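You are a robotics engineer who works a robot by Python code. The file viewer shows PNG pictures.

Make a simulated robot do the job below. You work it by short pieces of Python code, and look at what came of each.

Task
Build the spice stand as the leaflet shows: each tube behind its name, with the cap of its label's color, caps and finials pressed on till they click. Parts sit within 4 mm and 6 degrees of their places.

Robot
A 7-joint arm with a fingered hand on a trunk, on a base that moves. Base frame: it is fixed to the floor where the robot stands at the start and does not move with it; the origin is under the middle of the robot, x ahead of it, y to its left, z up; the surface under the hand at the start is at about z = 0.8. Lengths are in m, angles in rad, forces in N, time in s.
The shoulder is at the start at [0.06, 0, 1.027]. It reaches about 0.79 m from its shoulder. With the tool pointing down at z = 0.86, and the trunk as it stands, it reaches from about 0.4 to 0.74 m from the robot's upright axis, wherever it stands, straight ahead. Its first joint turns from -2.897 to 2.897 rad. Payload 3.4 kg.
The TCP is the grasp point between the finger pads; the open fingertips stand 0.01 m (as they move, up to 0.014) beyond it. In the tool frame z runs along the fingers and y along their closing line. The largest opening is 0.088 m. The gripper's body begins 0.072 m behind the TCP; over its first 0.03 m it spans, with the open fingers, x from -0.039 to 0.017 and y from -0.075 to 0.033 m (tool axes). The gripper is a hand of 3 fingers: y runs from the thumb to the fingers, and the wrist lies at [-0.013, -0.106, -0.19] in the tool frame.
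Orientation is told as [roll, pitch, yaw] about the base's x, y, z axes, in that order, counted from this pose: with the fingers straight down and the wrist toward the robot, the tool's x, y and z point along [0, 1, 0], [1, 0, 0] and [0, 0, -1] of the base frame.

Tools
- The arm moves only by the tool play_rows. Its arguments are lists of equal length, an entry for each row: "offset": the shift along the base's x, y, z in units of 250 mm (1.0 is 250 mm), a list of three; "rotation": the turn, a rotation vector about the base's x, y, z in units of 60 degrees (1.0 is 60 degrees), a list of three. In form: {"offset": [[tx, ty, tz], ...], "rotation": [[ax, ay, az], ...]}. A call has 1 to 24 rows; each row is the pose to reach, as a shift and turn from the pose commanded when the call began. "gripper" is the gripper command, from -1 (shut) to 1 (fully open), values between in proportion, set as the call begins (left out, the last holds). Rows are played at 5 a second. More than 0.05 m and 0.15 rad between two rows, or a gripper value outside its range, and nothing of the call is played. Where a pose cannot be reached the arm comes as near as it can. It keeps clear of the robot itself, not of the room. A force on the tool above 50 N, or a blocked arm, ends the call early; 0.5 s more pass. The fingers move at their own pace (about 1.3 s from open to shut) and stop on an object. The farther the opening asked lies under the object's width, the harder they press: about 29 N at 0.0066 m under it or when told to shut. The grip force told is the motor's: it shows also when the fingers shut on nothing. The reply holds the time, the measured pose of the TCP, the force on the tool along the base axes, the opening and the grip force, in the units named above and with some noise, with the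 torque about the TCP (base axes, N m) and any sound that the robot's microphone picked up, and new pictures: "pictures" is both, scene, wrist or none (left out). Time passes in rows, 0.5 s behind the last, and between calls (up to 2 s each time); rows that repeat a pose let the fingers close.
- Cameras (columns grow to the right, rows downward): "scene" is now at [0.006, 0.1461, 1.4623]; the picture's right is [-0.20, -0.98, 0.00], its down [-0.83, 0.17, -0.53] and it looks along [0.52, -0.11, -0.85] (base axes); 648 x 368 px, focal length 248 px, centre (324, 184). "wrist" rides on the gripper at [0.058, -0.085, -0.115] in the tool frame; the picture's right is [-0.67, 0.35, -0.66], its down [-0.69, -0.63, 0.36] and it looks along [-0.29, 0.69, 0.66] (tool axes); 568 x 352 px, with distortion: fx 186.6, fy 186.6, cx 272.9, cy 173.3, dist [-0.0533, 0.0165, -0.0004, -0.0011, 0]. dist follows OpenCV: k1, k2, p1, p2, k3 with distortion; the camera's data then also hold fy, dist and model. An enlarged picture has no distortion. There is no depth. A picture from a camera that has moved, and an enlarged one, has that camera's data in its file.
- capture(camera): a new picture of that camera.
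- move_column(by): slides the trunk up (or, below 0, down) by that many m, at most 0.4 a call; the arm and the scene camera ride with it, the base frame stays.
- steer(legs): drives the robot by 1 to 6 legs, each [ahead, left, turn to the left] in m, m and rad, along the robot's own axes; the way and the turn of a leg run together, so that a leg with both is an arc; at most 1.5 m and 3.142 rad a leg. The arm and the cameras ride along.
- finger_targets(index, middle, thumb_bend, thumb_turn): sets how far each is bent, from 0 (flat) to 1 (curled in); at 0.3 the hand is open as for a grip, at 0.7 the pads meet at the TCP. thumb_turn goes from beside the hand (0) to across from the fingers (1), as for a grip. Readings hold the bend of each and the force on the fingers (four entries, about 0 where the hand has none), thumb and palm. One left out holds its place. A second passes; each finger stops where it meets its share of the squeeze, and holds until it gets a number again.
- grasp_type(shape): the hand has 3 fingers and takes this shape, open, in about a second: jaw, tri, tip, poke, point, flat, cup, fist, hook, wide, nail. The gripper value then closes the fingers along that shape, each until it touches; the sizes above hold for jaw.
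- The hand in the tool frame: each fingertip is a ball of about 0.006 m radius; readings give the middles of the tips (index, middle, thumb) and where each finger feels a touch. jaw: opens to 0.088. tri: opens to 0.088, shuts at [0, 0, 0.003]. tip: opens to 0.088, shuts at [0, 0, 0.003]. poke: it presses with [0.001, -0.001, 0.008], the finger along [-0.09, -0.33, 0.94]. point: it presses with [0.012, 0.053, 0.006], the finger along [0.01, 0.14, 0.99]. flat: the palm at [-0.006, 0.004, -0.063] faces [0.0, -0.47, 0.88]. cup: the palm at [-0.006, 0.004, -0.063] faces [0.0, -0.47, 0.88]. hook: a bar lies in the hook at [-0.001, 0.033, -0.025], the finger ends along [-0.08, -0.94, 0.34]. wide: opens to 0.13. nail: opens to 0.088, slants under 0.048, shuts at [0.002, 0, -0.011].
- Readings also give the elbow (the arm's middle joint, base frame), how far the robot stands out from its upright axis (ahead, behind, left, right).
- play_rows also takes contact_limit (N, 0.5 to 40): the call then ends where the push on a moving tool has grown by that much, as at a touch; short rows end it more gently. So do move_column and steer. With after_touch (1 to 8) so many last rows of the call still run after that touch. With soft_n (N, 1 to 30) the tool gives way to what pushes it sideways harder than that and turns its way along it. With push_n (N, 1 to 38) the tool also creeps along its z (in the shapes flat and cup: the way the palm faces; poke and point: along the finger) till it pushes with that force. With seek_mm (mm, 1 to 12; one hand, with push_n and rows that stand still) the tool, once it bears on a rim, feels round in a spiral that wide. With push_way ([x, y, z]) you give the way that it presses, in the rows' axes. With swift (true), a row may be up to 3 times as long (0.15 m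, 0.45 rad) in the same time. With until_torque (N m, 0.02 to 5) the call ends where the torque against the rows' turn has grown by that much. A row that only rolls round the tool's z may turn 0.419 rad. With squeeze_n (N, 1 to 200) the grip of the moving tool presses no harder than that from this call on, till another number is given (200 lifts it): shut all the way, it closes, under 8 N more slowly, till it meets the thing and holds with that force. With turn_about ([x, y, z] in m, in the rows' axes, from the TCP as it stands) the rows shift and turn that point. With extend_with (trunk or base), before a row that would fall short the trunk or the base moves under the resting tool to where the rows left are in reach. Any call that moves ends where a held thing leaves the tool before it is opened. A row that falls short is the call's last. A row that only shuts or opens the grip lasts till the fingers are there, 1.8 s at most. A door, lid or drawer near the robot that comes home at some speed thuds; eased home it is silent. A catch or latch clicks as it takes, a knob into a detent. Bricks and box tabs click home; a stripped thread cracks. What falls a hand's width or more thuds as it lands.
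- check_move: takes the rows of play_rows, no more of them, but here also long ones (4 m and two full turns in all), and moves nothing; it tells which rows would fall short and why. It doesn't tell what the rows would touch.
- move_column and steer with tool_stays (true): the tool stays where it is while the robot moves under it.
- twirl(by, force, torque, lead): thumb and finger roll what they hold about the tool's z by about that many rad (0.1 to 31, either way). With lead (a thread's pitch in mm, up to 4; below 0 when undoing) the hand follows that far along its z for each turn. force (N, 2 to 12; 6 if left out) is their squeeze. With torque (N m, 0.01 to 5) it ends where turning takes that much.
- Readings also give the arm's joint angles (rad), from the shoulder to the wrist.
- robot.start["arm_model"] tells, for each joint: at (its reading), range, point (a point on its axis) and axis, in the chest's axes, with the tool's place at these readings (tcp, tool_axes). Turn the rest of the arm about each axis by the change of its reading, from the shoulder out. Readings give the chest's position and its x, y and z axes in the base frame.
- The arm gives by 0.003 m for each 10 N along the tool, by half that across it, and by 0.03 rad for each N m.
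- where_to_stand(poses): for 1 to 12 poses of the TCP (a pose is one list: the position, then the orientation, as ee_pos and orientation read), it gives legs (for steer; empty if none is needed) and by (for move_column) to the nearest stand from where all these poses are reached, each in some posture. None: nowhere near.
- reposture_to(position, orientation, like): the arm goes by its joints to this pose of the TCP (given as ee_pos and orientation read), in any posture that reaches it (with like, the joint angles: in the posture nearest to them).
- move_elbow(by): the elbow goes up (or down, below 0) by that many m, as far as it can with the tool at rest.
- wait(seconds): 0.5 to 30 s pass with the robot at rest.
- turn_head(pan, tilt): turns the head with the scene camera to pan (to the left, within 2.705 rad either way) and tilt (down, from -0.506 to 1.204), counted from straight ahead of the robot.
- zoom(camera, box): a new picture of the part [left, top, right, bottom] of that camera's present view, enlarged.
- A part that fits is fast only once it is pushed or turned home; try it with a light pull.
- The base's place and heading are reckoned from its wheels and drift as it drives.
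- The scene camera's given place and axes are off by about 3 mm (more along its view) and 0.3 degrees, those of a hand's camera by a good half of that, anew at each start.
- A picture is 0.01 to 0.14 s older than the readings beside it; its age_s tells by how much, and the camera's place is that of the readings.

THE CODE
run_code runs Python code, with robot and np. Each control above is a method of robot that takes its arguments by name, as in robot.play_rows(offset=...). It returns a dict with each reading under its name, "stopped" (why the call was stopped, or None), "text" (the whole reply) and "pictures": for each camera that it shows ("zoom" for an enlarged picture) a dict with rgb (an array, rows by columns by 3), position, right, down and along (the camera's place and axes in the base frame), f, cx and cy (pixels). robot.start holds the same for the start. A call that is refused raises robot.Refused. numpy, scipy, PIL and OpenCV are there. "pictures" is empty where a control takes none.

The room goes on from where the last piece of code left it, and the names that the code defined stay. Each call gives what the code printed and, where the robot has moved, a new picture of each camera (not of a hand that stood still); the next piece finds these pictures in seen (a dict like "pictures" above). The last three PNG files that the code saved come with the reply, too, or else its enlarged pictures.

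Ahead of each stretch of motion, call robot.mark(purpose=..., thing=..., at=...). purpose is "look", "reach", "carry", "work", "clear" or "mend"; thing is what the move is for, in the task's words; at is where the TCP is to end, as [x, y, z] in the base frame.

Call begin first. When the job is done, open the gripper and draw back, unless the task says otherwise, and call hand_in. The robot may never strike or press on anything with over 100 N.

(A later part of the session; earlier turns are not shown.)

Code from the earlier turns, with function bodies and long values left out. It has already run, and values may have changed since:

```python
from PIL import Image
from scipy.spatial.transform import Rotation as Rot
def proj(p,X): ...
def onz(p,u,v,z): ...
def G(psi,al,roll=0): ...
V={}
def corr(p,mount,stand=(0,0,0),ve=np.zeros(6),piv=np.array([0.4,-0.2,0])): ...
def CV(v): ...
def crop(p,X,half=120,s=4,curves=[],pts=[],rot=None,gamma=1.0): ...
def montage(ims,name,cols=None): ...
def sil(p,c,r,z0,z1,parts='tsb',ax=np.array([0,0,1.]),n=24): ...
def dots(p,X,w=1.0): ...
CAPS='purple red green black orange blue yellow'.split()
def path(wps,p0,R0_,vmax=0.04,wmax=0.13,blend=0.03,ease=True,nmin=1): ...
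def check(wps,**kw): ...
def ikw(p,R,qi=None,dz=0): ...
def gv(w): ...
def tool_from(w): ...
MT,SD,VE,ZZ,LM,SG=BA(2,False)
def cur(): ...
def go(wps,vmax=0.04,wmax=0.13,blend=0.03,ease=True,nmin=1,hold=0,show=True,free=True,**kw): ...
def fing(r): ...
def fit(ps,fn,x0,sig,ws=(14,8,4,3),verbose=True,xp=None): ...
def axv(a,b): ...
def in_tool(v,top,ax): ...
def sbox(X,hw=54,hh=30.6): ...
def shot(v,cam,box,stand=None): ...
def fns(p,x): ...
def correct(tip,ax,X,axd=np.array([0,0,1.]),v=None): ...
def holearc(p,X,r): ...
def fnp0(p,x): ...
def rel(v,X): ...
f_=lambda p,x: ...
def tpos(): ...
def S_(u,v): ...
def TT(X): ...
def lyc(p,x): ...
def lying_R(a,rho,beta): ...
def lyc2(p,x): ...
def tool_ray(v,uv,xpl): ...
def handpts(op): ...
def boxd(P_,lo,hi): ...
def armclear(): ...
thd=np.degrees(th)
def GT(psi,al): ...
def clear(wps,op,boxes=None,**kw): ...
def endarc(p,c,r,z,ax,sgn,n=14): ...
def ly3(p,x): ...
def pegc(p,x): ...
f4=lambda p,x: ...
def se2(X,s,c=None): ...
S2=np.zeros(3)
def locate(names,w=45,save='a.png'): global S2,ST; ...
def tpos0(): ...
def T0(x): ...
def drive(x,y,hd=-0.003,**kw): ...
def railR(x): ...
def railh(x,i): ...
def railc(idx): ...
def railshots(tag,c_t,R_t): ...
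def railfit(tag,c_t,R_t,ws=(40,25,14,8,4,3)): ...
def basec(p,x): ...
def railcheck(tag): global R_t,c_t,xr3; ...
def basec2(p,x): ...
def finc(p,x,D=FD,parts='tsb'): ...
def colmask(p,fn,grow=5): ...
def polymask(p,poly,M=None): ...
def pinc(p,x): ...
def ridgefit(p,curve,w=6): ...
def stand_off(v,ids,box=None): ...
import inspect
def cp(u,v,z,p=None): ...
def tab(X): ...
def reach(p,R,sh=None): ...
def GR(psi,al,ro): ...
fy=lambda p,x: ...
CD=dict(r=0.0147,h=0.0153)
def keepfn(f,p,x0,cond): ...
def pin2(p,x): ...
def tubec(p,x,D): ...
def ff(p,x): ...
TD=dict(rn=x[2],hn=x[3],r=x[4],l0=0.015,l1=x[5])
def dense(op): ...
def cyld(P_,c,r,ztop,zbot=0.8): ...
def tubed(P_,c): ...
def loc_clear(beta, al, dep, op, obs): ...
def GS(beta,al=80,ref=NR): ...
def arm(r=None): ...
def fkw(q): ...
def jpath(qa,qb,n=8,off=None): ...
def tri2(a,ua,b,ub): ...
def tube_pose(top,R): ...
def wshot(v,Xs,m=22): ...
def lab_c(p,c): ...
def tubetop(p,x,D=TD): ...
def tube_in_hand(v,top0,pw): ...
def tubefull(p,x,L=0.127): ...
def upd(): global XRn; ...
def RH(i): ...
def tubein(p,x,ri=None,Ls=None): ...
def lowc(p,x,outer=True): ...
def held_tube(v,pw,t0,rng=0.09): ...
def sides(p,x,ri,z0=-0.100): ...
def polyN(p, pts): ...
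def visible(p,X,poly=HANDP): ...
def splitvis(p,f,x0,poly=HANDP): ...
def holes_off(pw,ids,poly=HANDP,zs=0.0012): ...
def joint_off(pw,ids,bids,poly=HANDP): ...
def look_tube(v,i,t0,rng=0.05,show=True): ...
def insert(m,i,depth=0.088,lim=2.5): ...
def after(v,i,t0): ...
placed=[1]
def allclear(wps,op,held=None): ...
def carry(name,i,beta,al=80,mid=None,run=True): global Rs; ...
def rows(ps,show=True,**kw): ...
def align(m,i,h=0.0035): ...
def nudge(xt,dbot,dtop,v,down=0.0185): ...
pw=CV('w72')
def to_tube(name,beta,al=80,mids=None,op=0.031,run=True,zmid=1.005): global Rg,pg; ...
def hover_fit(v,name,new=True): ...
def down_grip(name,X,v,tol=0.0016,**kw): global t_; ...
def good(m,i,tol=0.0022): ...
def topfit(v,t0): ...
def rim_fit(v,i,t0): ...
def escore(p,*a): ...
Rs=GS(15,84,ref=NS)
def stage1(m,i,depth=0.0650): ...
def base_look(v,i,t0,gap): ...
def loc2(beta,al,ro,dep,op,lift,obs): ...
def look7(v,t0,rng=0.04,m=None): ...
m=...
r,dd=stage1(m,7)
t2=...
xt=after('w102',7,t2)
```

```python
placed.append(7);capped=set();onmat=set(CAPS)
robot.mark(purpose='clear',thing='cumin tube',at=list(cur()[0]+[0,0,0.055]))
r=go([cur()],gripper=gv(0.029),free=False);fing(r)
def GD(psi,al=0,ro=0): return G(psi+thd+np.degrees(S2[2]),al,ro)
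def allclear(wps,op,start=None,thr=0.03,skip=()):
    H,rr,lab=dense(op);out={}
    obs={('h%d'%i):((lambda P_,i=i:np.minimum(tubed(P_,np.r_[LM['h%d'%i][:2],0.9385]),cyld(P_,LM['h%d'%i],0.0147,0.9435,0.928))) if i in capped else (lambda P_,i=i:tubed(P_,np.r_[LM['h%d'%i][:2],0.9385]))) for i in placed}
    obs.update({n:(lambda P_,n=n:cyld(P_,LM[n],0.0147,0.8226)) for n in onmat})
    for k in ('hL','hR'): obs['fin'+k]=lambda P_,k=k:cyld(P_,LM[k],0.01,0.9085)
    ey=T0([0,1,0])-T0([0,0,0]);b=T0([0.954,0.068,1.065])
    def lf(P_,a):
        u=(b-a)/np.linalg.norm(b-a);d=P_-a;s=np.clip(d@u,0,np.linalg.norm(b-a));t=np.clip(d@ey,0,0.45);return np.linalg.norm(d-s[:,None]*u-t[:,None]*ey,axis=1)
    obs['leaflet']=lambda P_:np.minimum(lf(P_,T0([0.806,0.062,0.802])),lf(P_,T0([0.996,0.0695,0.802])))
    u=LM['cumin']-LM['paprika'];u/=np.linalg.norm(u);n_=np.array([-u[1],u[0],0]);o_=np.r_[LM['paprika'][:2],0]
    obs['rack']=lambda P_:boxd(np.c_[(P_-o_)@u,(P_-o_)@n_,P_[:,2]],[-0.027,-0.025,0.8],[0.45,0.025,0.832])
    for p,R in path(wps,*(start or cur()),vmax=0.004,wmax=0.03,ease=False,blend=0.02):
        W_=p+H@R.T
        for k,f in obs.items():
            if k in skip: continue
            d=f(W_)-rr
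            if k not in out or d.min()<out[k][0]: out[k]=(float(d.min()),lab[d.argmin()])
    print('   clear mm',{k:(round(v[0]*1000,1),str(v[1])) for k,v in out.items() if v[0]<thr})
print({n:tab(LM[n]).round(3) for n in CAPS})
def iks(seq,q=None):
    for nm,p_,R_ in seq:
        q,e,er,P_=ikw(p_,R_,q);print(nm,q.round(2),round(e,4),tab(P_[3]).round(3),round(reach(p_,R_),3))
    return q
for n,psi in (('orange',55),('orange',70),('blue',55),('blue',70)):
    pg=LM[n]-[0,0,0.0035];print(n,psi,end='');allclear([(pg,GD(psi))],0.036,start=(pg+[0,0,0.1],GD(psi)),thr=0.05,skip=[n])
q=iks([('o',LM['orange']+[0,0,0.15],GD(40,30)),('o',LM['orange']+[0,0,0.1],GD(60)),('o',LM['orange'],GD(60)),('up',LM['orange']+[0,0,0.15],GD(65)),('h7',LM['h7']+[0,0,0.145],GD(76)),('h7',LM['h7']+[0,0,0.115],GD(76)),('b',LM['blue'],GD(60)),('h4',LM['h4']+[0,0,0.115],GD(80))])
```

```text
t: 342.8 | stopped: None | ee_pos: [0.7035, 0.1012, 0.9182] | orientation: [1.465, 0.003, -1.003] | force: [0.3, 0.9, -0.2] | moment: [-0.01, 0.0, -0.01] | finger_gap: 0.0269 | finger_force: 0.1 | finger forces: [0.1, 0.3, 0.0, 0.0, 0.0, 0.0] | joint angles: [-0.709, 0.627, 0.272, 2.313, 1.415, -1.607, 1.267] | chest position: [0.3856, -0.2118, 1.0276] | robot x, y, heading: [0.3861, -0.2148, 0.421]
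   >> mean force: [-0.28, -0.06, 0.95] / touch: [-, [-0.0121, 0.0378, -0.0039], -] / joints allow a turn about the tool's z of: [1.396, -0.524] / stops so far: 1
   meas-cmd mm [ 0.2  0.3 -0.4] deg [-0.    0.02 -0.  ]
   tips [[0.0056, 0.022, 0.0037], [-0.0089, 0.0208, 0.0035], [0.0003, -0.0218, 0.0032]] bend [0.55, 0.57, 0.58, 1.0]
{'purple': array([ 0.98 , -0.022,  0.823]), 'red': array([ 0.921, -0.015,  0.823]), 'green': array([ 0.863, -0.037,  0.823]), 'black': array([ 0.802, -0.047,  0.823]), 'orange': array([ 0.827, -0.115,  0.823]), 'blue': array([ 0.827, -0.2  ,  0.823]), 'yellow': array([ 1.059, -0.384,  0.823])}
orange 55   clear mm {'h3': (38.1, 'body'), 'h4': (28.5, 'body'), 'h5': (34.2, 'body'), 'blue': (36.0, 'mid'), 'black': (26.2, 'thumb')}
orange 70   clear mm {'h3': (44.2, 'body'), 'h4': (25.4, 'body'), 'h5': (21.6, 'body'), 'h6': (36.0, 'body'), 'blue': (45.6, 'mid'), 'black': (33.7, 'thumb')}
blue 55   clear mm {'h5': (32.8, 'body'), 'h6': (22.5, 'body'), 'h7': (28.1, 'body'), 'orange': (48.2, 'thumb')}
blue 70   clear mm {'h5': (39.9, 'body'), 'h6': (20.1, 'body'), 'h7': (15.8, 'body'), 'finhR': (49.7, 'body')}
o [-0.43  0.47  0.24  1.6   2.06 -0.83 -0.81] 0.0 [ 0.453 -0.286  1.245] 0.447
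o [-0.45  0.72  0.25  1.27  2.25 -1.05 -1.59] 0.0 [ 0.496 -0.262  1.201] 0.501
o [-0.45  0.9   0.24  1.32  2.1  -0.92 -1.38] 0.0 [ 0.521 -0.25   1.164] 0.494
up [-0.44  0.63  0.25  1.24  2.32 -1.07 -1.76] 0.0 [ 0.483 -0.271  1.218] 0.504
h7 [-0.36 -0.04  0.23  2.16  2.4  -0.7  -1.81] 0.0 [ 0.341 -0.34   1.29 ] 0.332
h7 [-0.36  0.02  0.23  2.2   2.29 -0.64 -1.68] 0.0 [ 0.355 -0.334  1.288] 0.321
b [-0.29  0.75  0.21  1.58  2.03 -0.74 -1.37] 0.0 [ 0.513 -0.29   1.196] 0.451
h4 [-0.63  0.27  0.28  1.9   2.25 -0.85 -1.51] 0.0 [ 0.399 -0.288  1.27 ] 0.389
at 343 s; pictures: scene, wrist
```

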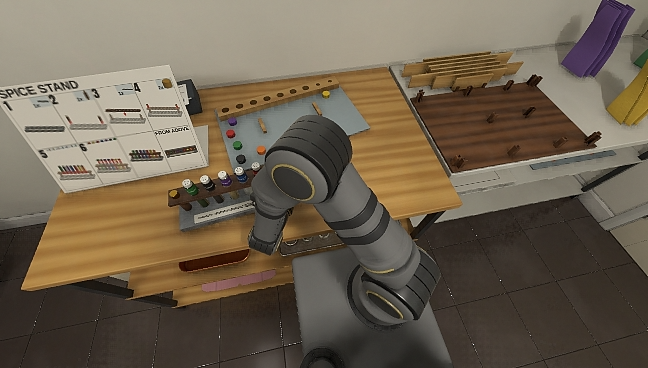

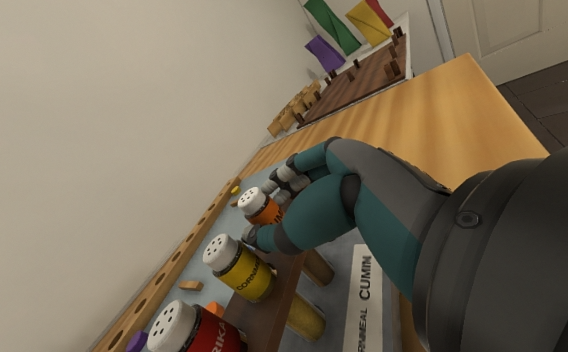

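```python
CT=np.array([-0.0012,0.0002,-0.0035])   # cap top centre in the tool at the grip
def capfit(v,X0,z=0.8226,cond=None):
    pw=wshot(v,[X0,X0-[0,0,0.015]],34);im=crop(pw,X0-[0,0,0.006],(190,170),2.0,rot='up')
    f=lambda p,x:finc(p,np.r_[x,z],D=CD);g=splitvis(pw,f,X0[:2],OPENP)
    gr=np.arange(-0.004,0.0041,0.0005);best=max((escore(pw,g(pw,X0[:2]+[a,b])),a,b) for a in gr for b in gr)
    x=fit([pw],g,X0[:2]+best[1:],[.003,.003],ws=(6,4,3));Xw=np.r_[x,z];t,a=in_tool(v,Xw,np.array([0,0,1.]))
    print('   cap',Xw,'off',Xw-X0,'in tool',t,'view-tracked',tool_from(V[v])[0]-cur()[0])
    montage([crop(pw,Xw-[0,0,0.006],(190,170),2.0,rot='up',gamma=0.75,curves=g(pw,x))],'a.png');return Xw,t
OPENP=polyN(pw,[(239,236),(245,224),(258,223),(281,221),(290,203),(310,184),(335,173),(345,138),(400,160),(455,192),(568,150),(568,352),(425,352),(412,302),(385,270),(356,227),(335,240),(303,254),(290,259),(276,253),(262,256),(243,245)])
Rg=GD(42);pg=LM['orange']-Rg@CT;pg[2]=0.8226-0.0035;p,R=cur();back=-np.r_[R[:2,2],0]
wps=[(p+[0,0,0.03]+0.005*back,R),(p+[0,0,0.06]+0.005*back,R),(T0([0.755,-0.165,1.0]),GD(22,50)),(pg+[0,0,0.14],GD(38,12)),(pg+[0,0,0.075],Rg),(pg+[0,0,0.026],Rg)]
allclear(wps,0.036,thr=0.04);r=check(wps+[(pg,Rg)])
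q=iks([('w',p_,R_) for p_,R_ in wps])
if 'every row' in r['text']:
    robot.mark(purpose='reach',thing='orange cap',at=list(pg))
    p0_,R0_=cur();ps1=path(wps,p0_,R0_,vmax=0.036,wmax=0.14,blend=0.025)
    r=rows(ps1[:3],show=False);r=rows(ps1[3:],gripper=gv(0.038),squeeze_n=14) if not r['stopped'] else r
    fing(r);arm();Xw,t=capfit('w103',np.r_[LM['orange'][:2],0.8226])
```

```text
clear mm {'h5': (34.8, 'thumb'), 'h6': (-3.2, 'thumb'), 'h7': (5.1, 'idx'), 'orange': (15.2, 'thumb'), 'black': (32.1, 'thumb'), 'finhR': (-2.4, 'mid')}
17 rows: every row is in reach
w [-0.73  0.5   0.28  2.36  1.46 -1.59  1.2 ] 0.0 [ 0.431 -0.246  1.241] 0.284
w [-0.73  0.37  0.28  2.38  1.49 -1.55  1.1 ] 0.0 [ 0.41  -0.264  1.258] 0.277
w [-0.52  0.17  0.23  2.08  1.76 -0.96  0.02] 0.0 [ 0.385 -0.31   1.279] 0.35
w [-0.48  0.69  0.24  1.22  2.26 -1.19 -1.19] 0.0 [ 0.488 -0.259  1.208] 0.507
w [-0.5   0.91  0.24  1.05  2.26 -1.28 -1.35] 0.0 [ 0.516 -0.239  1.162] 0.528
w [-0.5   0.99  0.24  1.07  2.22 -1.21 -1.28] 0.0 [ 0.525 -0.234  1.144] 0.525
   meas-cmd mm [0.9 0.4 0.5] deg [-0.17  0.   -0.03]
t: 347.8 | stopped: None | ee_pos: [0.8032, 0.238, 0.8471] | orientation: [0.001, 0.001, -0.417] | force: [-0.5, 0.2, 0.3] | moment: [0.03, -0.01, -0.01] | finger_gap: 0.0385 | finger_force: 0.0 | finger forces: [0.1, 0.0, 0.1, 0.0, 0.0, 0.1] | joint angles: [-0.44, 0.993, 0.358, 1.077, 2.124, -1.246, -1.248] | chest position: [0.386, -0.2116, 1.0276] | robot x, y, heading: [0.3861, -0.2148, 0.421]
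   >> joints allow a turn about the tool's z of: [0.349, -1.571] / stops so far: 1
   meas-cmd mm [-1.   0.3  1.8] deg [0.08 0.03 0.02]
   tips [[0.005, 0.025, 0.003], [-0.0089, 0.0251, 0.003], [0.0009, -0.0264, 0.0024]] bend [0.53, 0.53, 0.51, 1.0]
   elbow(table) [ 0.529 -0.244  1.139] links [[0.323, -0.355, 1.028], [0.531, -0.243, 1.143], [0.612, -0.177, 1.13], [0.746, -0.042, 1.038]]
   fit n [40] inl 32 med 0.3 sig [0.0001 0.0001]
   cap [0.8056 0.2349 0.8226] off [ 0.0012 -0.0013  0.    ] in tool [-0.0018  0.0024  0.0241] view-tracked [-0.0002 -0.      0.001 ]
at 348 s; pictures: scene, wrist, a.png
```

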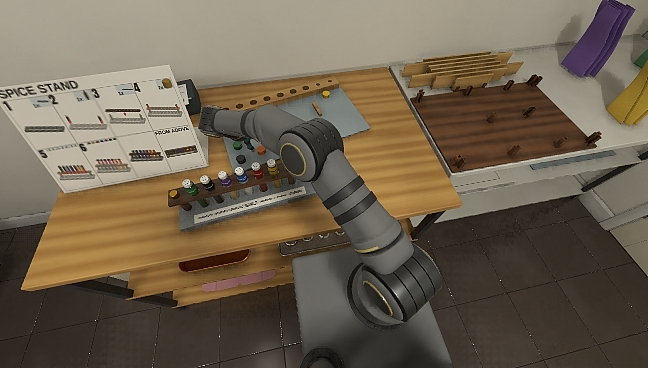

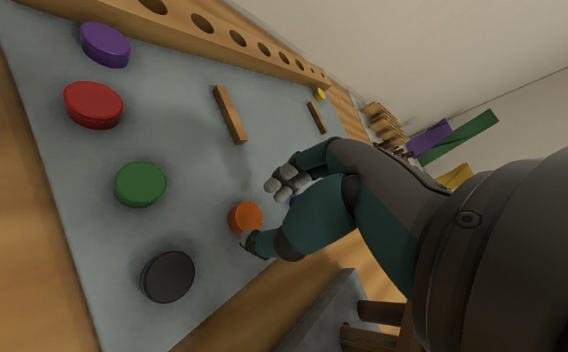

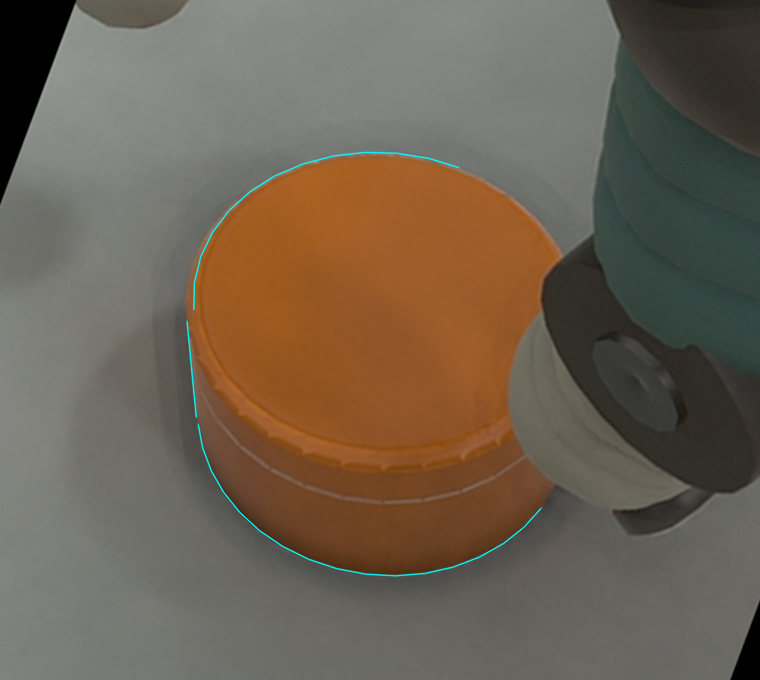

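```python
TT_={}
def tube_tops(v,ids):
    p=robot.capture(camera='scene')['pictures']['scene'];Xs={i:np.r_[LM['h%d'%i][:2],0.9378] for i in ids};uv=proj(corr(p,MT['scene']),np.array(list(Xs.values())))
    pc=shot(v,'scene',[uv[:,0].min()-25,uv[:,1].min()-14,uv[:,0].max()+35,uv[:,1].max()+45])
    for i,X in Xs.items():
        u=dots(pc,X)
        if u is not None: TT_[i]=onz(pc,u[0],u[1],X[2])-X
    print({i:(1000*TT_[i][:2]).round(1).tolist() for i in ids if i in TT_});return pc
pc=tube_tops('s103',range(1,8));Image.fromarray(pc['rgb']).save('c.png')
def cap_grip(name,Xw,v0,v):
    global ct_t
    X=0.5*(rel(v0,Xw)+LM[name]);pg=X-Rg@CT;pg[2]=0.8226-0.0036
    r=go([(pg+[0,0,0.016],Rg),(pg,Rg)],vmax=0.005,blend=0.004,contact_limit=3.0);fing(r)
    Xw,t=capfit(v,Xw)
    e=t-CT
    if np.abs(e[:2]).max()>0.004 or abs(e[2])>0.003: print('CHECK',e);return False
    if abs(e[0])>0.0013 or abs(e[1])>0.002:
        p,R=cur();d=R@np.array([e[0],e[1],0])*0.85;d[2]=0;r=go([(p+d,R)],show=False);print('   trimmed',d)
    r=go([cur()],gripper=-1,free=False);fing(r)
    return r['finger_force']>6 and 0.018<r['finger_gap']<0.032
ok=cap_grip('orange',Xw,'w103','w104');print(ok)
pw=wshot('w105',[Xw,Xw-[0,0,0.015]],34);Image.open('a.png').save('b.png')
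montage([crop(pw,Xw-[0,0,0.006],(190,170),2.0,rot='up',gamma=0.75,curves=finc(pw,Xw,D=CD))],'a.png')
```

```text
{1: [-0.2, 0.4], 2: [-1.2, -0.5], 3: [-0.1, -1.2], 4: [-0.6, -1.0], 5: [1.4, -0.4], 6: [-1.1, 0.6]}
t: 349.7 | stopped: None | ee_pos: [0.8041, 0.2367, 0.8186] | orientation: [0.001, 0.001, -0.417] | force: [0.1, -0.2, 0.1] | moment: [0.02, 0.01, -0.05] | finger_gap: 0.0385 | finger_force: 0.1 | finger forces: [0.0, 0.0, 0.0, 0.0, 0.0, 0.0] | joint angles: [-0.44, 1.038, 0.347, 1.087, 2.101, -1.206, -1.211] | chest position: [0.386, -0.2116, 1.0276] | robot x, y, heading: [0.3861, -0.2148, 0.421]
   >> joints allow a turn about the tool's z of: [0.349, -1.571] / stops so far: 1
   meas-cmd mm [-0.4 -0.7 -0.4] deg [ 0.08 -0.01  0.02]
   tips [[0.005, 0.025, 0.003], [-0.0089, 0.0251, 0.003], [0.0009, -0.0264, 0.0024]] bend [0.53, 0.53, 0.51, 1.0]
   fit n [35] inl 23 med 0.49 sig [0.0002 0.0002]
   cap [0.8056 0.2358 0.8226] off [0.     0.0009 0.    ] in tool [ 0.0003 -0.0004 -0.004 ] view-tracked [ 0.0006 -0.0012 -0.0003]
   trimmed [0.0001 0.0013 0.    ]
t: 351.5 | stopped: None | ee_pos: [0.8055, 0.2372, 0.8188] | orientation: [0.001, 0.001, -0.417] | force: [-0.4, 0.0, 1.1] | moment: [0.01, -0.01, -0.02] | finger_gap: 0.0241 | finger_force: 14.1 | finger forces: [6.6, 4.4, 0.0, 0.1, 11.3, 0.0] | joint angles: [-0.442, 1.044, 0.349, 1.077, 2.101, -1.208, -1.215] | chest position: [0.386, -0.2116, 1.0276] | robot x, y, heading: [0.3861, -0.2148, 0.421]
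   >> mean force: [-0.13, -0.23, 0.11] / touch: [[0.0033, 0.0139, 0.0019], [-0.0082, 0.0126, 0.0034], [0.0001, -0.0146, 0.0011]] / joints allow a turn about the tool's z of: [0.349, -1.571] / stops so far: 1
   meas-cmd mm [-0.  -0.6  0.1] deg [0.03 0.   0.05]
   tips [[0.0052, 0.017, 0.0025], [-0.0095, 0.015, 0.0031], [0.0011, -0.0171, 0.0028]] bend [0.61, 0.61, 0.58, 1.0]
True
at 352 s; pictures: scene, wrist, c.png, b.png, a.png
```

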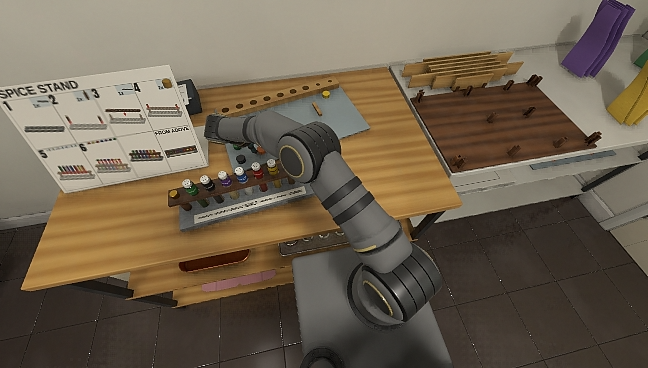

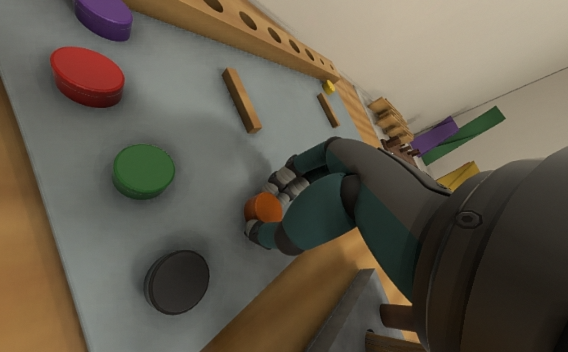

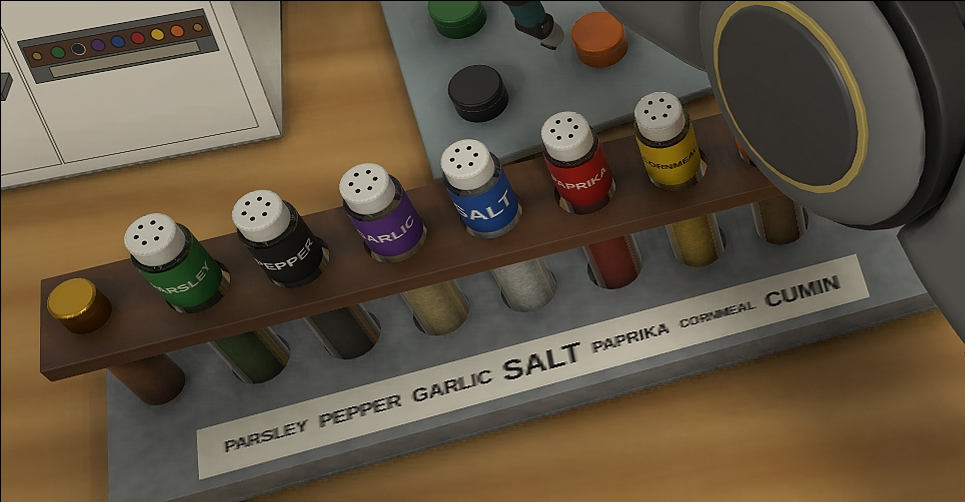

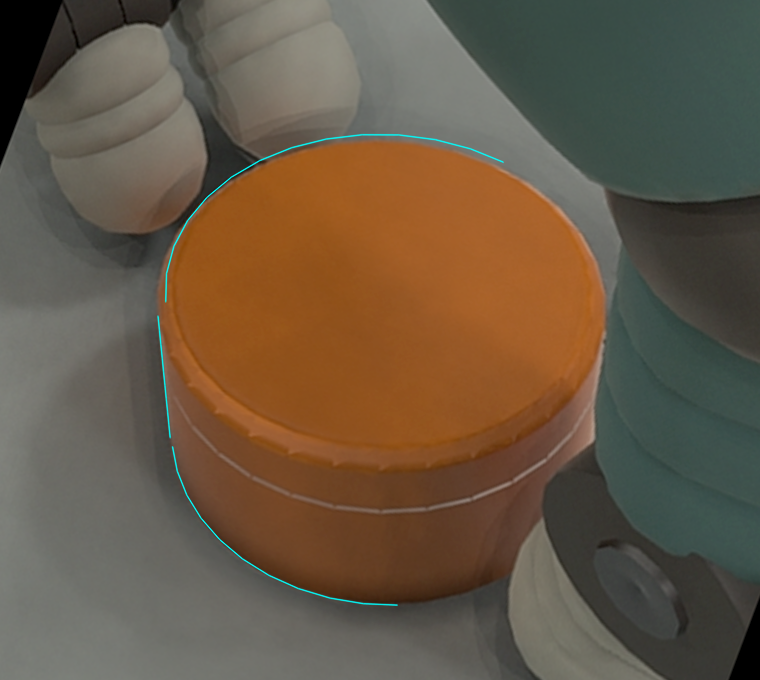

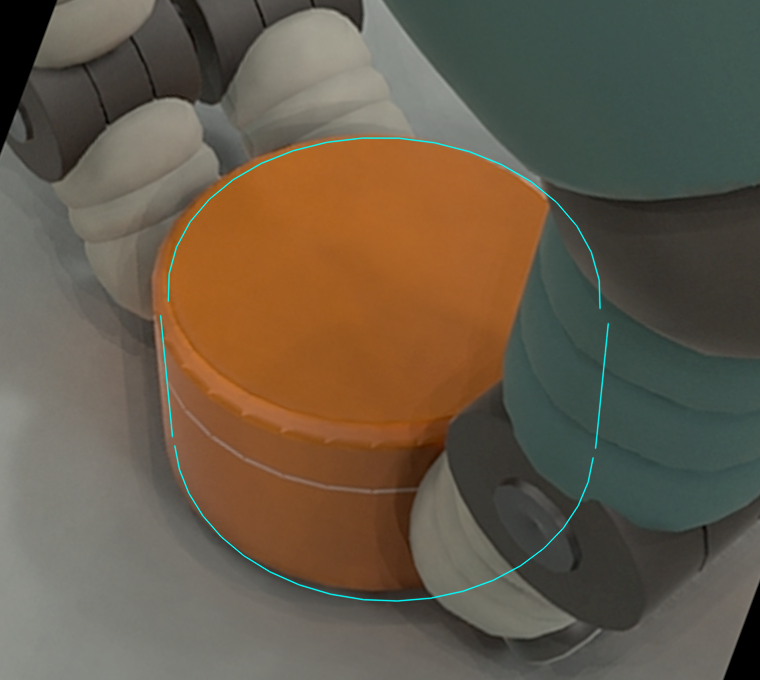

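```python
p104=CV('w104')
def capc(p,x,D=None):
    D=D or CD;ax=axv(x[3],x[4]) if len(x)>3 else np.array([0,0,1.]);c=np.array(x[:3])
    return sil(p,c,D['r']-0.0006,0,-0.0003,'t',ax,30)+sil(p,c,D['r'],-D['h']+0.001,-0.0015,'s',ax,10)+sil(p,c,D['r']-0.0001,-D['h'],0,'b',ax,30)+sil(p,c,D['r'],D['seam'],0,'b',ax,30)
CD['seam']=-0.0054
f=lambda p,x:capc(p,x[:3],dict(r=x[3],h=x[4],seam=x[5]));crop(p104,Xw-[0,0,0.006],(190,170),2.0,rot='up')
g=keepfn(f,p104,np.r_[Xw,0.0147,0.0153,-0.0054],lambda U:(U[:,0]<500)|((U[:,1]<330)&(U[:,0]<600)))
x=fit([p104],g,np.r_[Xw,0.0147,0.0153,-0.0054],[.002,.002,.0003,.001,.001,.001],ws=(8,5,3,2));print(x);CD=dict(r=x[3],h=x[4],seam=x[5])
im0=crop(p104,Xw-[0,0,0.006],(150,150),2.0,rot='up',gamma=0.75,curves=g(p104,x))
onmat.discard('orange')
def cap_carry(name,i,psi,run=True,Rp=None,ct=None,mids=None):
    global Rs
    onmat.discard(name);Rs=GD(psi) if Rp is None else Rp;ct=CT if ct is None else ct
    top=np.r_[LM['h%d'%i][:2],0.9378]+TT_.get(i,0);ph=top+[0,0,0.014+0.0153]-Rs@ct;p,R=cur()
    d=ph-p;d[2]=0;n=np.linalg.norm(d)
    wps=[(p+[0,0,0.06],R)]+(mids or [(np.r_[(ph-d/n*min(0.075,0.7*n))[:2],0.982],Rot.from_matrix([R,Rs,Rs]).mean().as_matrix())])+[(ph+[0,0,0.014],Rs),(ph,Rs)]
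    allclear(wps,0.026);r=check(wps+[(ph-[0,0,0.03],Rs)])
    if run and 'every row' in r['text']:
        robot.mark(purpose='carry',thing=name+' cap',at=list(ph-[0,0,0.024]))
        r=go(wps,vmax=0.036,blend=0.035);fing(r);arm()
    return r
r=cap_carry('orange',7,78)
top=np.r_[LM['h7'][:2],0.9378];pt,Rt_=cur()
pw=wshot('w106',[pt,top-[0,0,0.045]],34)
montage([im0,crop(pw,top+[0,0,0.0],(230,300),1.3,rot='up',gamma=0.75,curves=capc(pw,pt+Rt_@CT)+tubec(pw,top,TD))],'a.png')
```

```text
fit n [79] inl 72 med 0.21 sig [0.0002 0.0003 0.0003 0.0001 0.0004 0.0004]
[ 0.8056  0.2363  0.8226  0.0145  0.0149 -0.0046]
   clear mm {'h7': (17.4, 'thumb'), 'black': (24.6, 'thumb')}
10 rows: every row is in reach
t: 354.9 | stopped: None | ee_pos: [0.7076, 0.1029, 0.9626] | orientation: [0.001, 0.001, 0.209] | force: [-0.2, -0.4, 0.0] | moment: [0.01, -0.01, -0.01] | finger_gap: 0.0226 | finger_force: 13.6 | finger forces: [7.4, 5.5, 0.1, 0.0, 12.1, 0.0] | joint angles: [-0.061, -0.045, 0.51, 2.171, 2.419, -0.654, -1.852] | chest position: [0.3856, -0.2121, 1.0276] | robot x, y, heading: [0.3861, -0.2148, 0.421]
   >> touch: [[0.0036, 0.0126, 0.0012], [-0.0064, 0.0117, 0.0026], [-0.0005, -0.0138, 0.0005]] / joints allow a turn about the tool's z of: [5.411, -0.349] / stops so far: 1
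   meas-cmd mm [ 0.8 -0.1 -1.1] deg [ 0.07  0.09 -0.09]
   tips [[0.0049, 0.0167, 0.0029], [-0.0088, 0.0148, 0.0031], [0.0011, -0.0185, 0.0017]] bend [0.61, 0.62, 0.58, 1.0]
   elbow(table) [ 0.338 -0.335  1.286] links [[0.322, -0.355, 1.028], [0.34, -0.337, 1.289], [0.426, -0.282, 1.266], [0.578, -0.187, 1.153]]
at 355 s; pictures: scene, wrist, a.png
```

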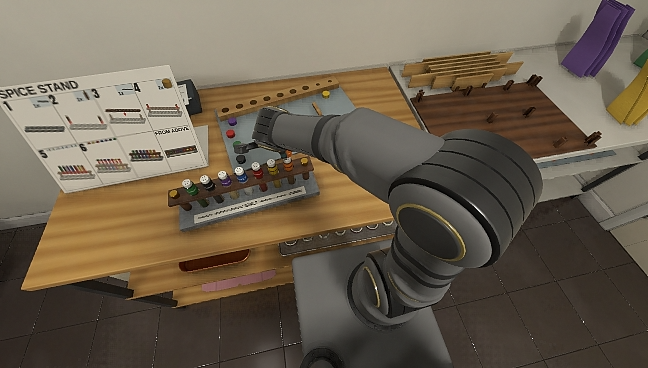

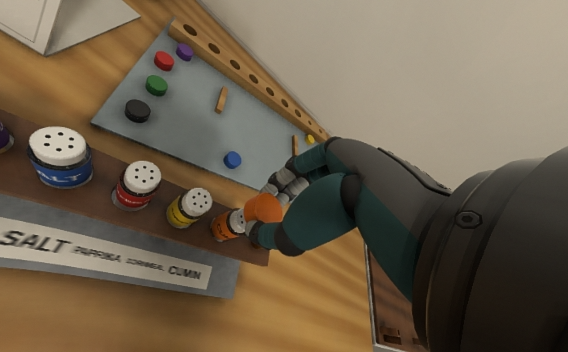

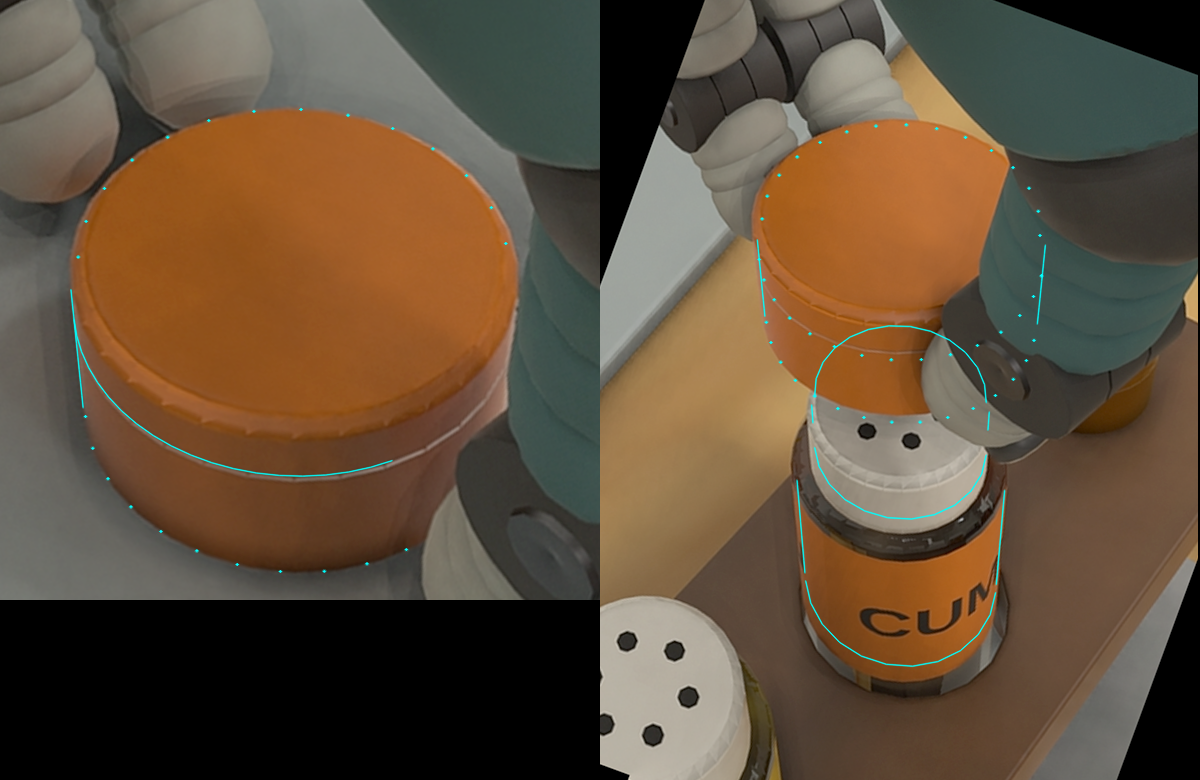

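```python
CAPP=polyN(pw,[(247,232),(249,225),(256,221),(262,222),(272,221),(282,219),(284,210),(296,194),(312,182),(335,173),(345,138),(400,160),(455,192),(568,150),(568,352),(425,352),(412,302),(385,270),(356,227),(335,240),(303,252),(290,256),(276,249),(262,252),(250,243)])
def neckc(p,x):
    c=np.array(x[:3]);return sil(p,c,TD['rn'],-TD['hn'],0,'b',n=20)+sil(p,c,TD['rn'],-0.008,-0.003,'l',n=5)+sil(p,c,TD['r'],-0.038,-0.016,'s',n=10)+sil(p,c,TD['r'],-TD['l1'],0,'b',n=20)+sil(p,c,TD['r'],-0.0132,0,'b',n=20)
def cap_look(v,i,ct,ca=np.array([0,0,-1.]),poly=None,new=True,zsig=0.0008,scene=True):
    top=np.r_[LM['h%d'%i][:2],0.9378]+TT_.get(i,0);pt,Rt_=cur()
    pw=wshot(v,[pt,top-[0,0,0.045]],34) if new else CV(v);pt,Rt_=tool_from(V[v]);c0=pt+Rt_@ct;a0=Rt_@ca;x0=np.r_[c0,a0[:2]/a0[2]]
    g=splitvis(pw,capc,x0,CAPP if poly is None else poly)
    starts=[x0+np.r_[0,0,dz,a,b] for dz in (0,0.001) for a,b in ((0,0),(0.06,0),(-0.06,0),(0,0.06),(0,-0.06))]
    xs=[fit([pw],g,s,[.002,.002,zsig,.1,.1],ws=(14,8,4,3),verbose=False,xp=x0) for s in starts];x=max(xs,key=lambda x:escore(pw,g(pw,x)))
    x=fit([pw],g,x,[.002,.002,zsig,.1,.1],ws=(3,2),xp=x0)
    ax=axv(x[3],x[4]);t,a=in_tool(v,x[:3],ax);bot=x[:3]-ax*CD['h']
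    dz=(pt-cur()[0])[2];t0=top+[0,0,dz];h=splitvis(pw,neckc,t0,CAPP if poly is None else poly);gr=np.arange(-0.004,0.0041,0.0005)
    best=max((escore(pw,h(pw,t0+[a_,b_,0])),a_,b_) for a_ in gr for b_ in gr)
    xt=fit([pw],h,t0+[best[1],best[2],0],[.003,.003,.0006],ws=(5,3),xp=t0)
    print('   cap tilt',np.degrees(x[3:]).round(1),'in tool',t,a,'| tube off',xt-top,'| cap bottom - neck top',bot-xt)
    ims=[crop(pw,top+[0,0,0.002],(220,300),1.3,rot='up',gamma=0.75,curves=g(pw,x)+[(c,(255,0,255)) for c in h(pw,xt)])]
    if scene:
        ps_=shot('s'+v[1:],'scene',sbox(top));sh=cur()[0]-pt
        ims.append(crop(ps_,top+[0,0,0.005],(75,100),3.9,gamma=0.75,curves=capc(ps_,np.r_[x[:3]+sh,x[3:]])[:4]+[(c,(255,0,255)) for c in tubec(ps_,xt+sh,TD)]))
    montage(ims,'a.png');return dict(v=v,bot=bot,ax=ax,t=t,a=a,neck=xt,pw=pw)
m=cap_look('w106',7,CT+[0,0,-0.0003],new=False)
```

```text
fit n [64] inl 57 med 0.35 sig [0.0006 0.0002 0.0007 0.0177 0.0203]
   fit n [80] inl 58 med 0.33 sig [0.0004 0.0002 0.0009]
   cap tilt [-0.5  1.2] in tool [-0.0009  0.0008 -0.0041] [ 0.0249 -0.006  -0.9997] | tube off [-0.0025  0.0014  0.0018] | cap bottom - neck top [ 0.0041 -0.0015  0.0119]
at 355 s; pictures: a.png
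```

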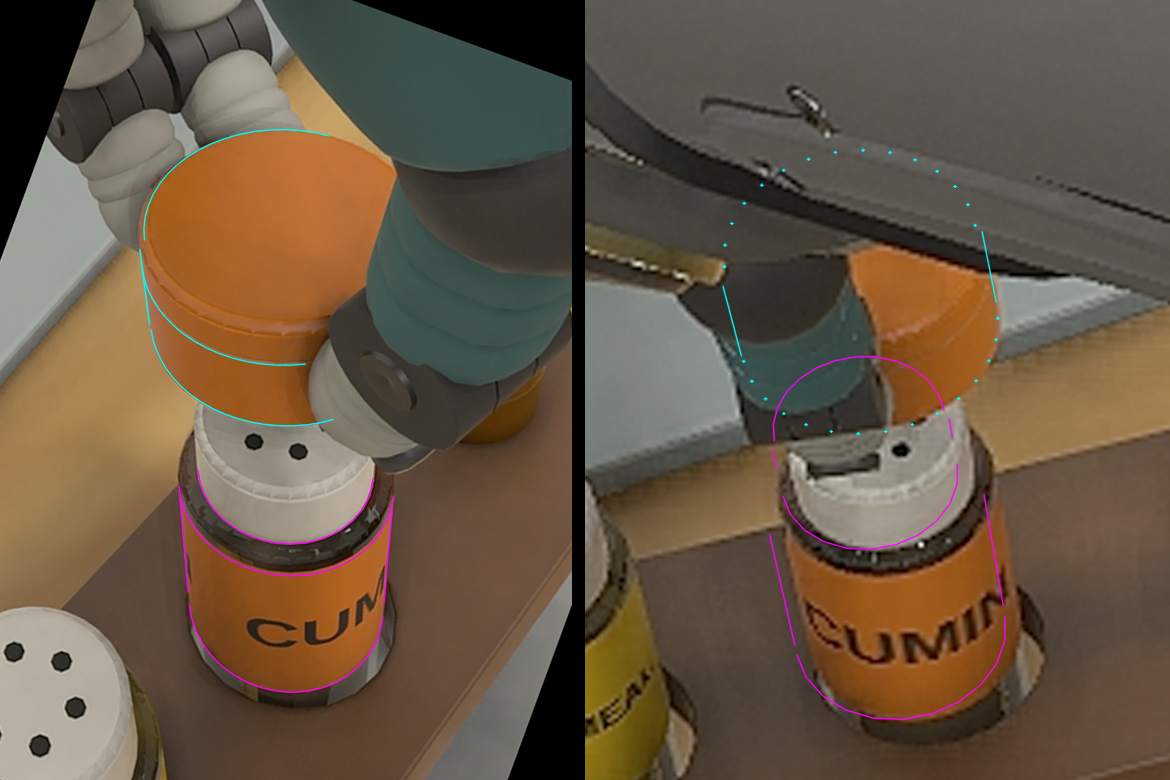

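```python
exec(inspect.getsource(cap_look).replace('[.003,.003,.0006],ws=(5,3)','[.003,.003,.00005],ws=(6,4,3)'))
m=cap_look('w106',7,CT+[0,0,-0.0003],new=False)
```

```text
fit n [64] inl 57 med 0.35 sig [0.0006 0.0002 0.0007 0.0177 0.0203]
   fit n [80] inl 41 med 1.07 sig [0.0002 0.0001 0.0001]
   cap tilt [-0.5  1.2] in tool [-0.0009  0.0008 -0.0041] [ 0.0249 -0.006  -0.9997] | tube off [-0.0012  0.0009 -0.0009] | cap bottom - neck top [ 0.0027 -0.0011  0.0146]
at 355 s; pictures: a.png
```

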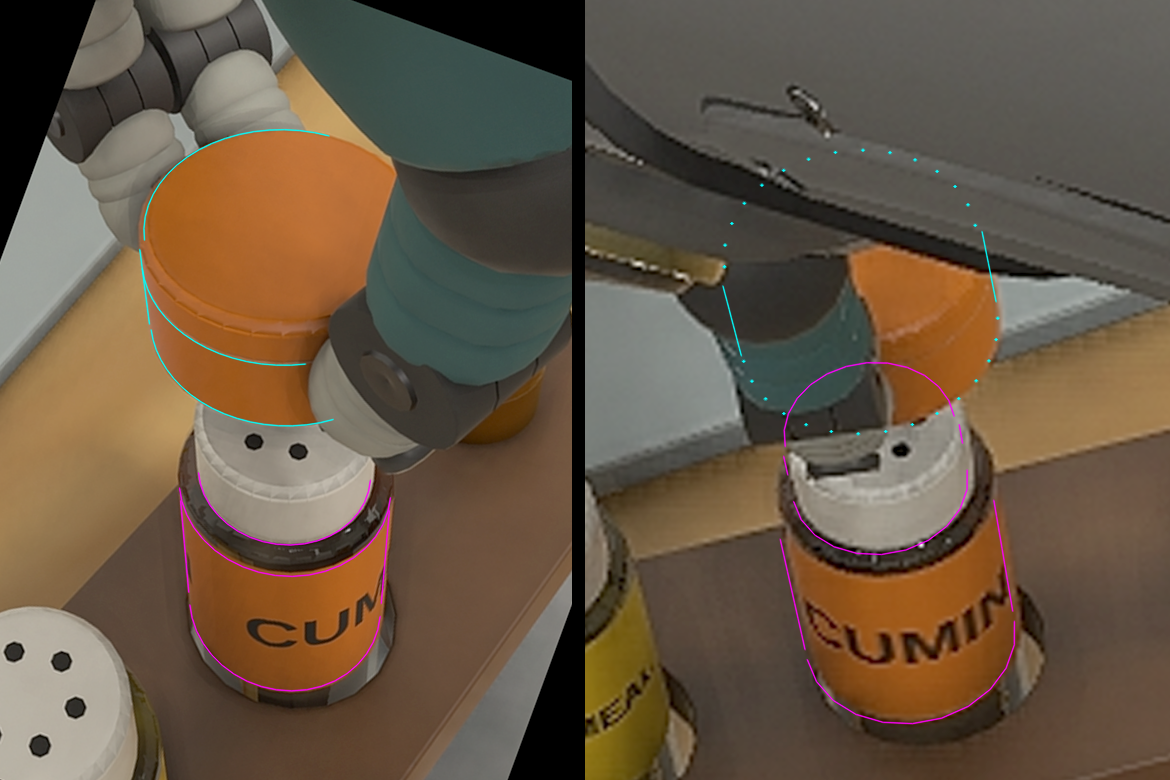

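```python
def cap_down(m,extra=np.zeros(3),depth=0.009):
    h=(m['bot']-m['neck'])[2]
    pn,Rn=correct(m['bot'],m['ax'],m['neck']+extra+[0,0,h-0.004],v=m['v'])
    r=go([(pn,Rn),(pn-[0,0,h-0.004+depth],Rn)],vmax=0.004,wmax=0.02,blend=0.002,ease=False,contact_limit=3.5);fing(r)
    d=pn[2]-(h-0.004)-cur()[0][2];print('   cap bottom below neck top mm',round(d*1000,1));return r,d
def cap_pic(v,i,name='a.png'):
    top=np.r_[LM['h%d'%i][:2],0.9378];pw=wshot(v,[cur()[0],top-[0,0,0.04]],34);ps_=shot('s'+v[1:],'scene',sbox(top))
    montage([crop(pw,top-[0,0,0.006],(200,220),1.6,rot='up',gamma=0.75),crop(ps_,top,(75,90),3.9,gamma=0.75)],name);return pw
r,dd=cap_down(m,np.array([0.0002,-0.0002,0]));pw=cap_pic('w107',7)
```

```text
t: 356.7 | stopped: None | ee_pos: [0.7051, 0.1023, 0.9394] | orientation: [0.019, -0.001, 0.209] | force: [0.4, 0.2, 1.5] | moment: [0.01, 0.01, -0.05] | finger_gap: 0.0226 | finger_force: 14.0 | finger forces: [7.4, 5.8, 0.0, 0.1, 11.9, 0.0] | joint angles: [-0.061, -0.007, 0.517, 2.22, 2.314, -0.595, -1.726] | chest position: [0.3856, -0.2121, 1.0276] | robot x, y, heading: [0.3861, -0.2148, 0.421]
   >> touch: [[0.0035, 0.0131, 0.0022], [-0.0066, 0.0115, 0.0032], [-0.0001, -0.0141, 0.0007]] / joints allow a turn about the tool's z of: [5.411, -0.175] / stops so far: 1
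   meas-cmd mm [ 0.5 -0.6 -0.4] deg [-0.16 -0.36  0.01]
   tips [[0.0049, 0.0167, 0.0029], [-0.0088, 0.0148, 0.0031], [0.0011, -0.0185, 0.0017]] bend [0.61, 0.62, 0.58, 1.0]
   cap bottom below neck top mm 9.1
at 357 s; pictures: scene, wrist, a.png
```

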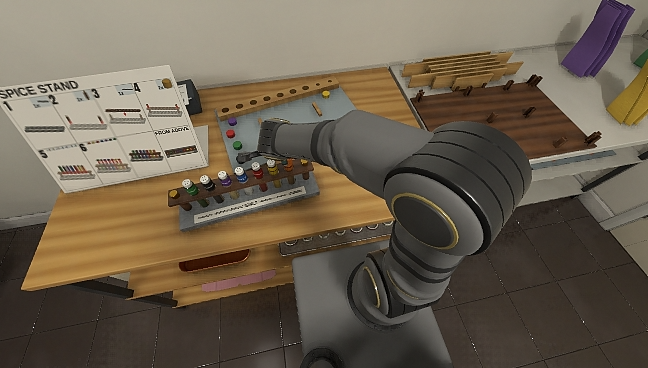

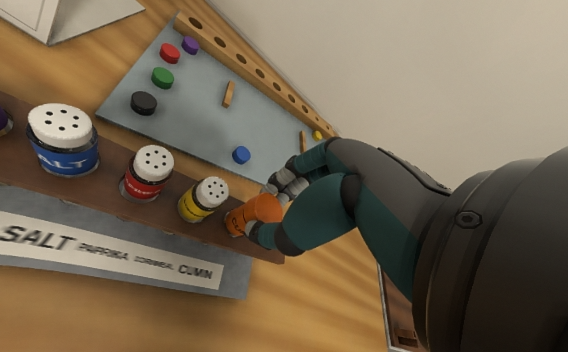

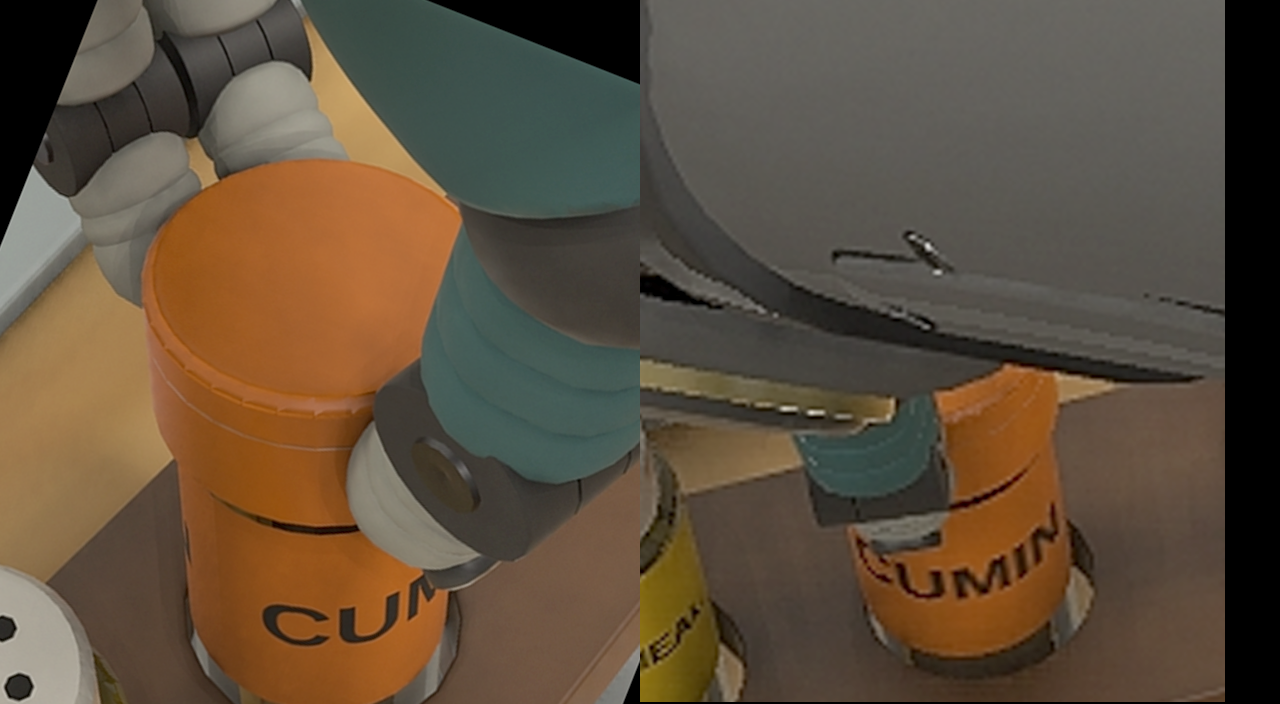

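```python
def press(name,n=15,hold=5,**kw):
    p,R=cur();robot.mark(purpose='work',thing=name+' cap',at=list(p-[0,0,0.002]))
    r=go([(p,R)],hold=hold,push_n=n,**kw);fing(r);return r
r=press('orange');pw=cap_pic('w108',7)
```

```text
t: 358.3 | stopped: None | ee_pos: [0.7062, 0.1031, 0.9355] | orientation: [0.02, -0.004, 0.213] | force: [0.8, -0.1, 13.0] | moment: [0.0, -0.04, 0.01] | finger_gap: 0.0229 | finger_force: 14.0 | finger forces: [8.2, 7.7, 0.0, 0.1, 13.8, 0.0] | joint angles: [-0.063, 0.007, 0.517, 2.222, 2.288, -0.585, -1.702] | chest position: [0.3849, -0.2125, 1.0264] | robot x, y, heading: [0.3861, -0.2148, 0.421]
   >> mean force: [0.41, -0.15, 10.1] / touch: [[0.0031, 0.013, 0.0031], [-0.0066, 0.012, 0.0027], [0.0, -0.0145, 0.0018]] / joints allow a turn about the tool's z of: [5.411, -0.175] / heard: snap / stops so far: 1
   meas-cmd mm [ 1.2  0.7 -3.7] deg [ 0.01 -0.39  0.13]
   tips [[0.0049, 0.0167, 0.0029], [-0.0086, 0.0152, 0.0025], [0.0011, -0.0185, 0.0017]] bend [0.62, 0.63, 0.58, 1.0]
at 358 s; pictures: scene, wrist, a.png
```

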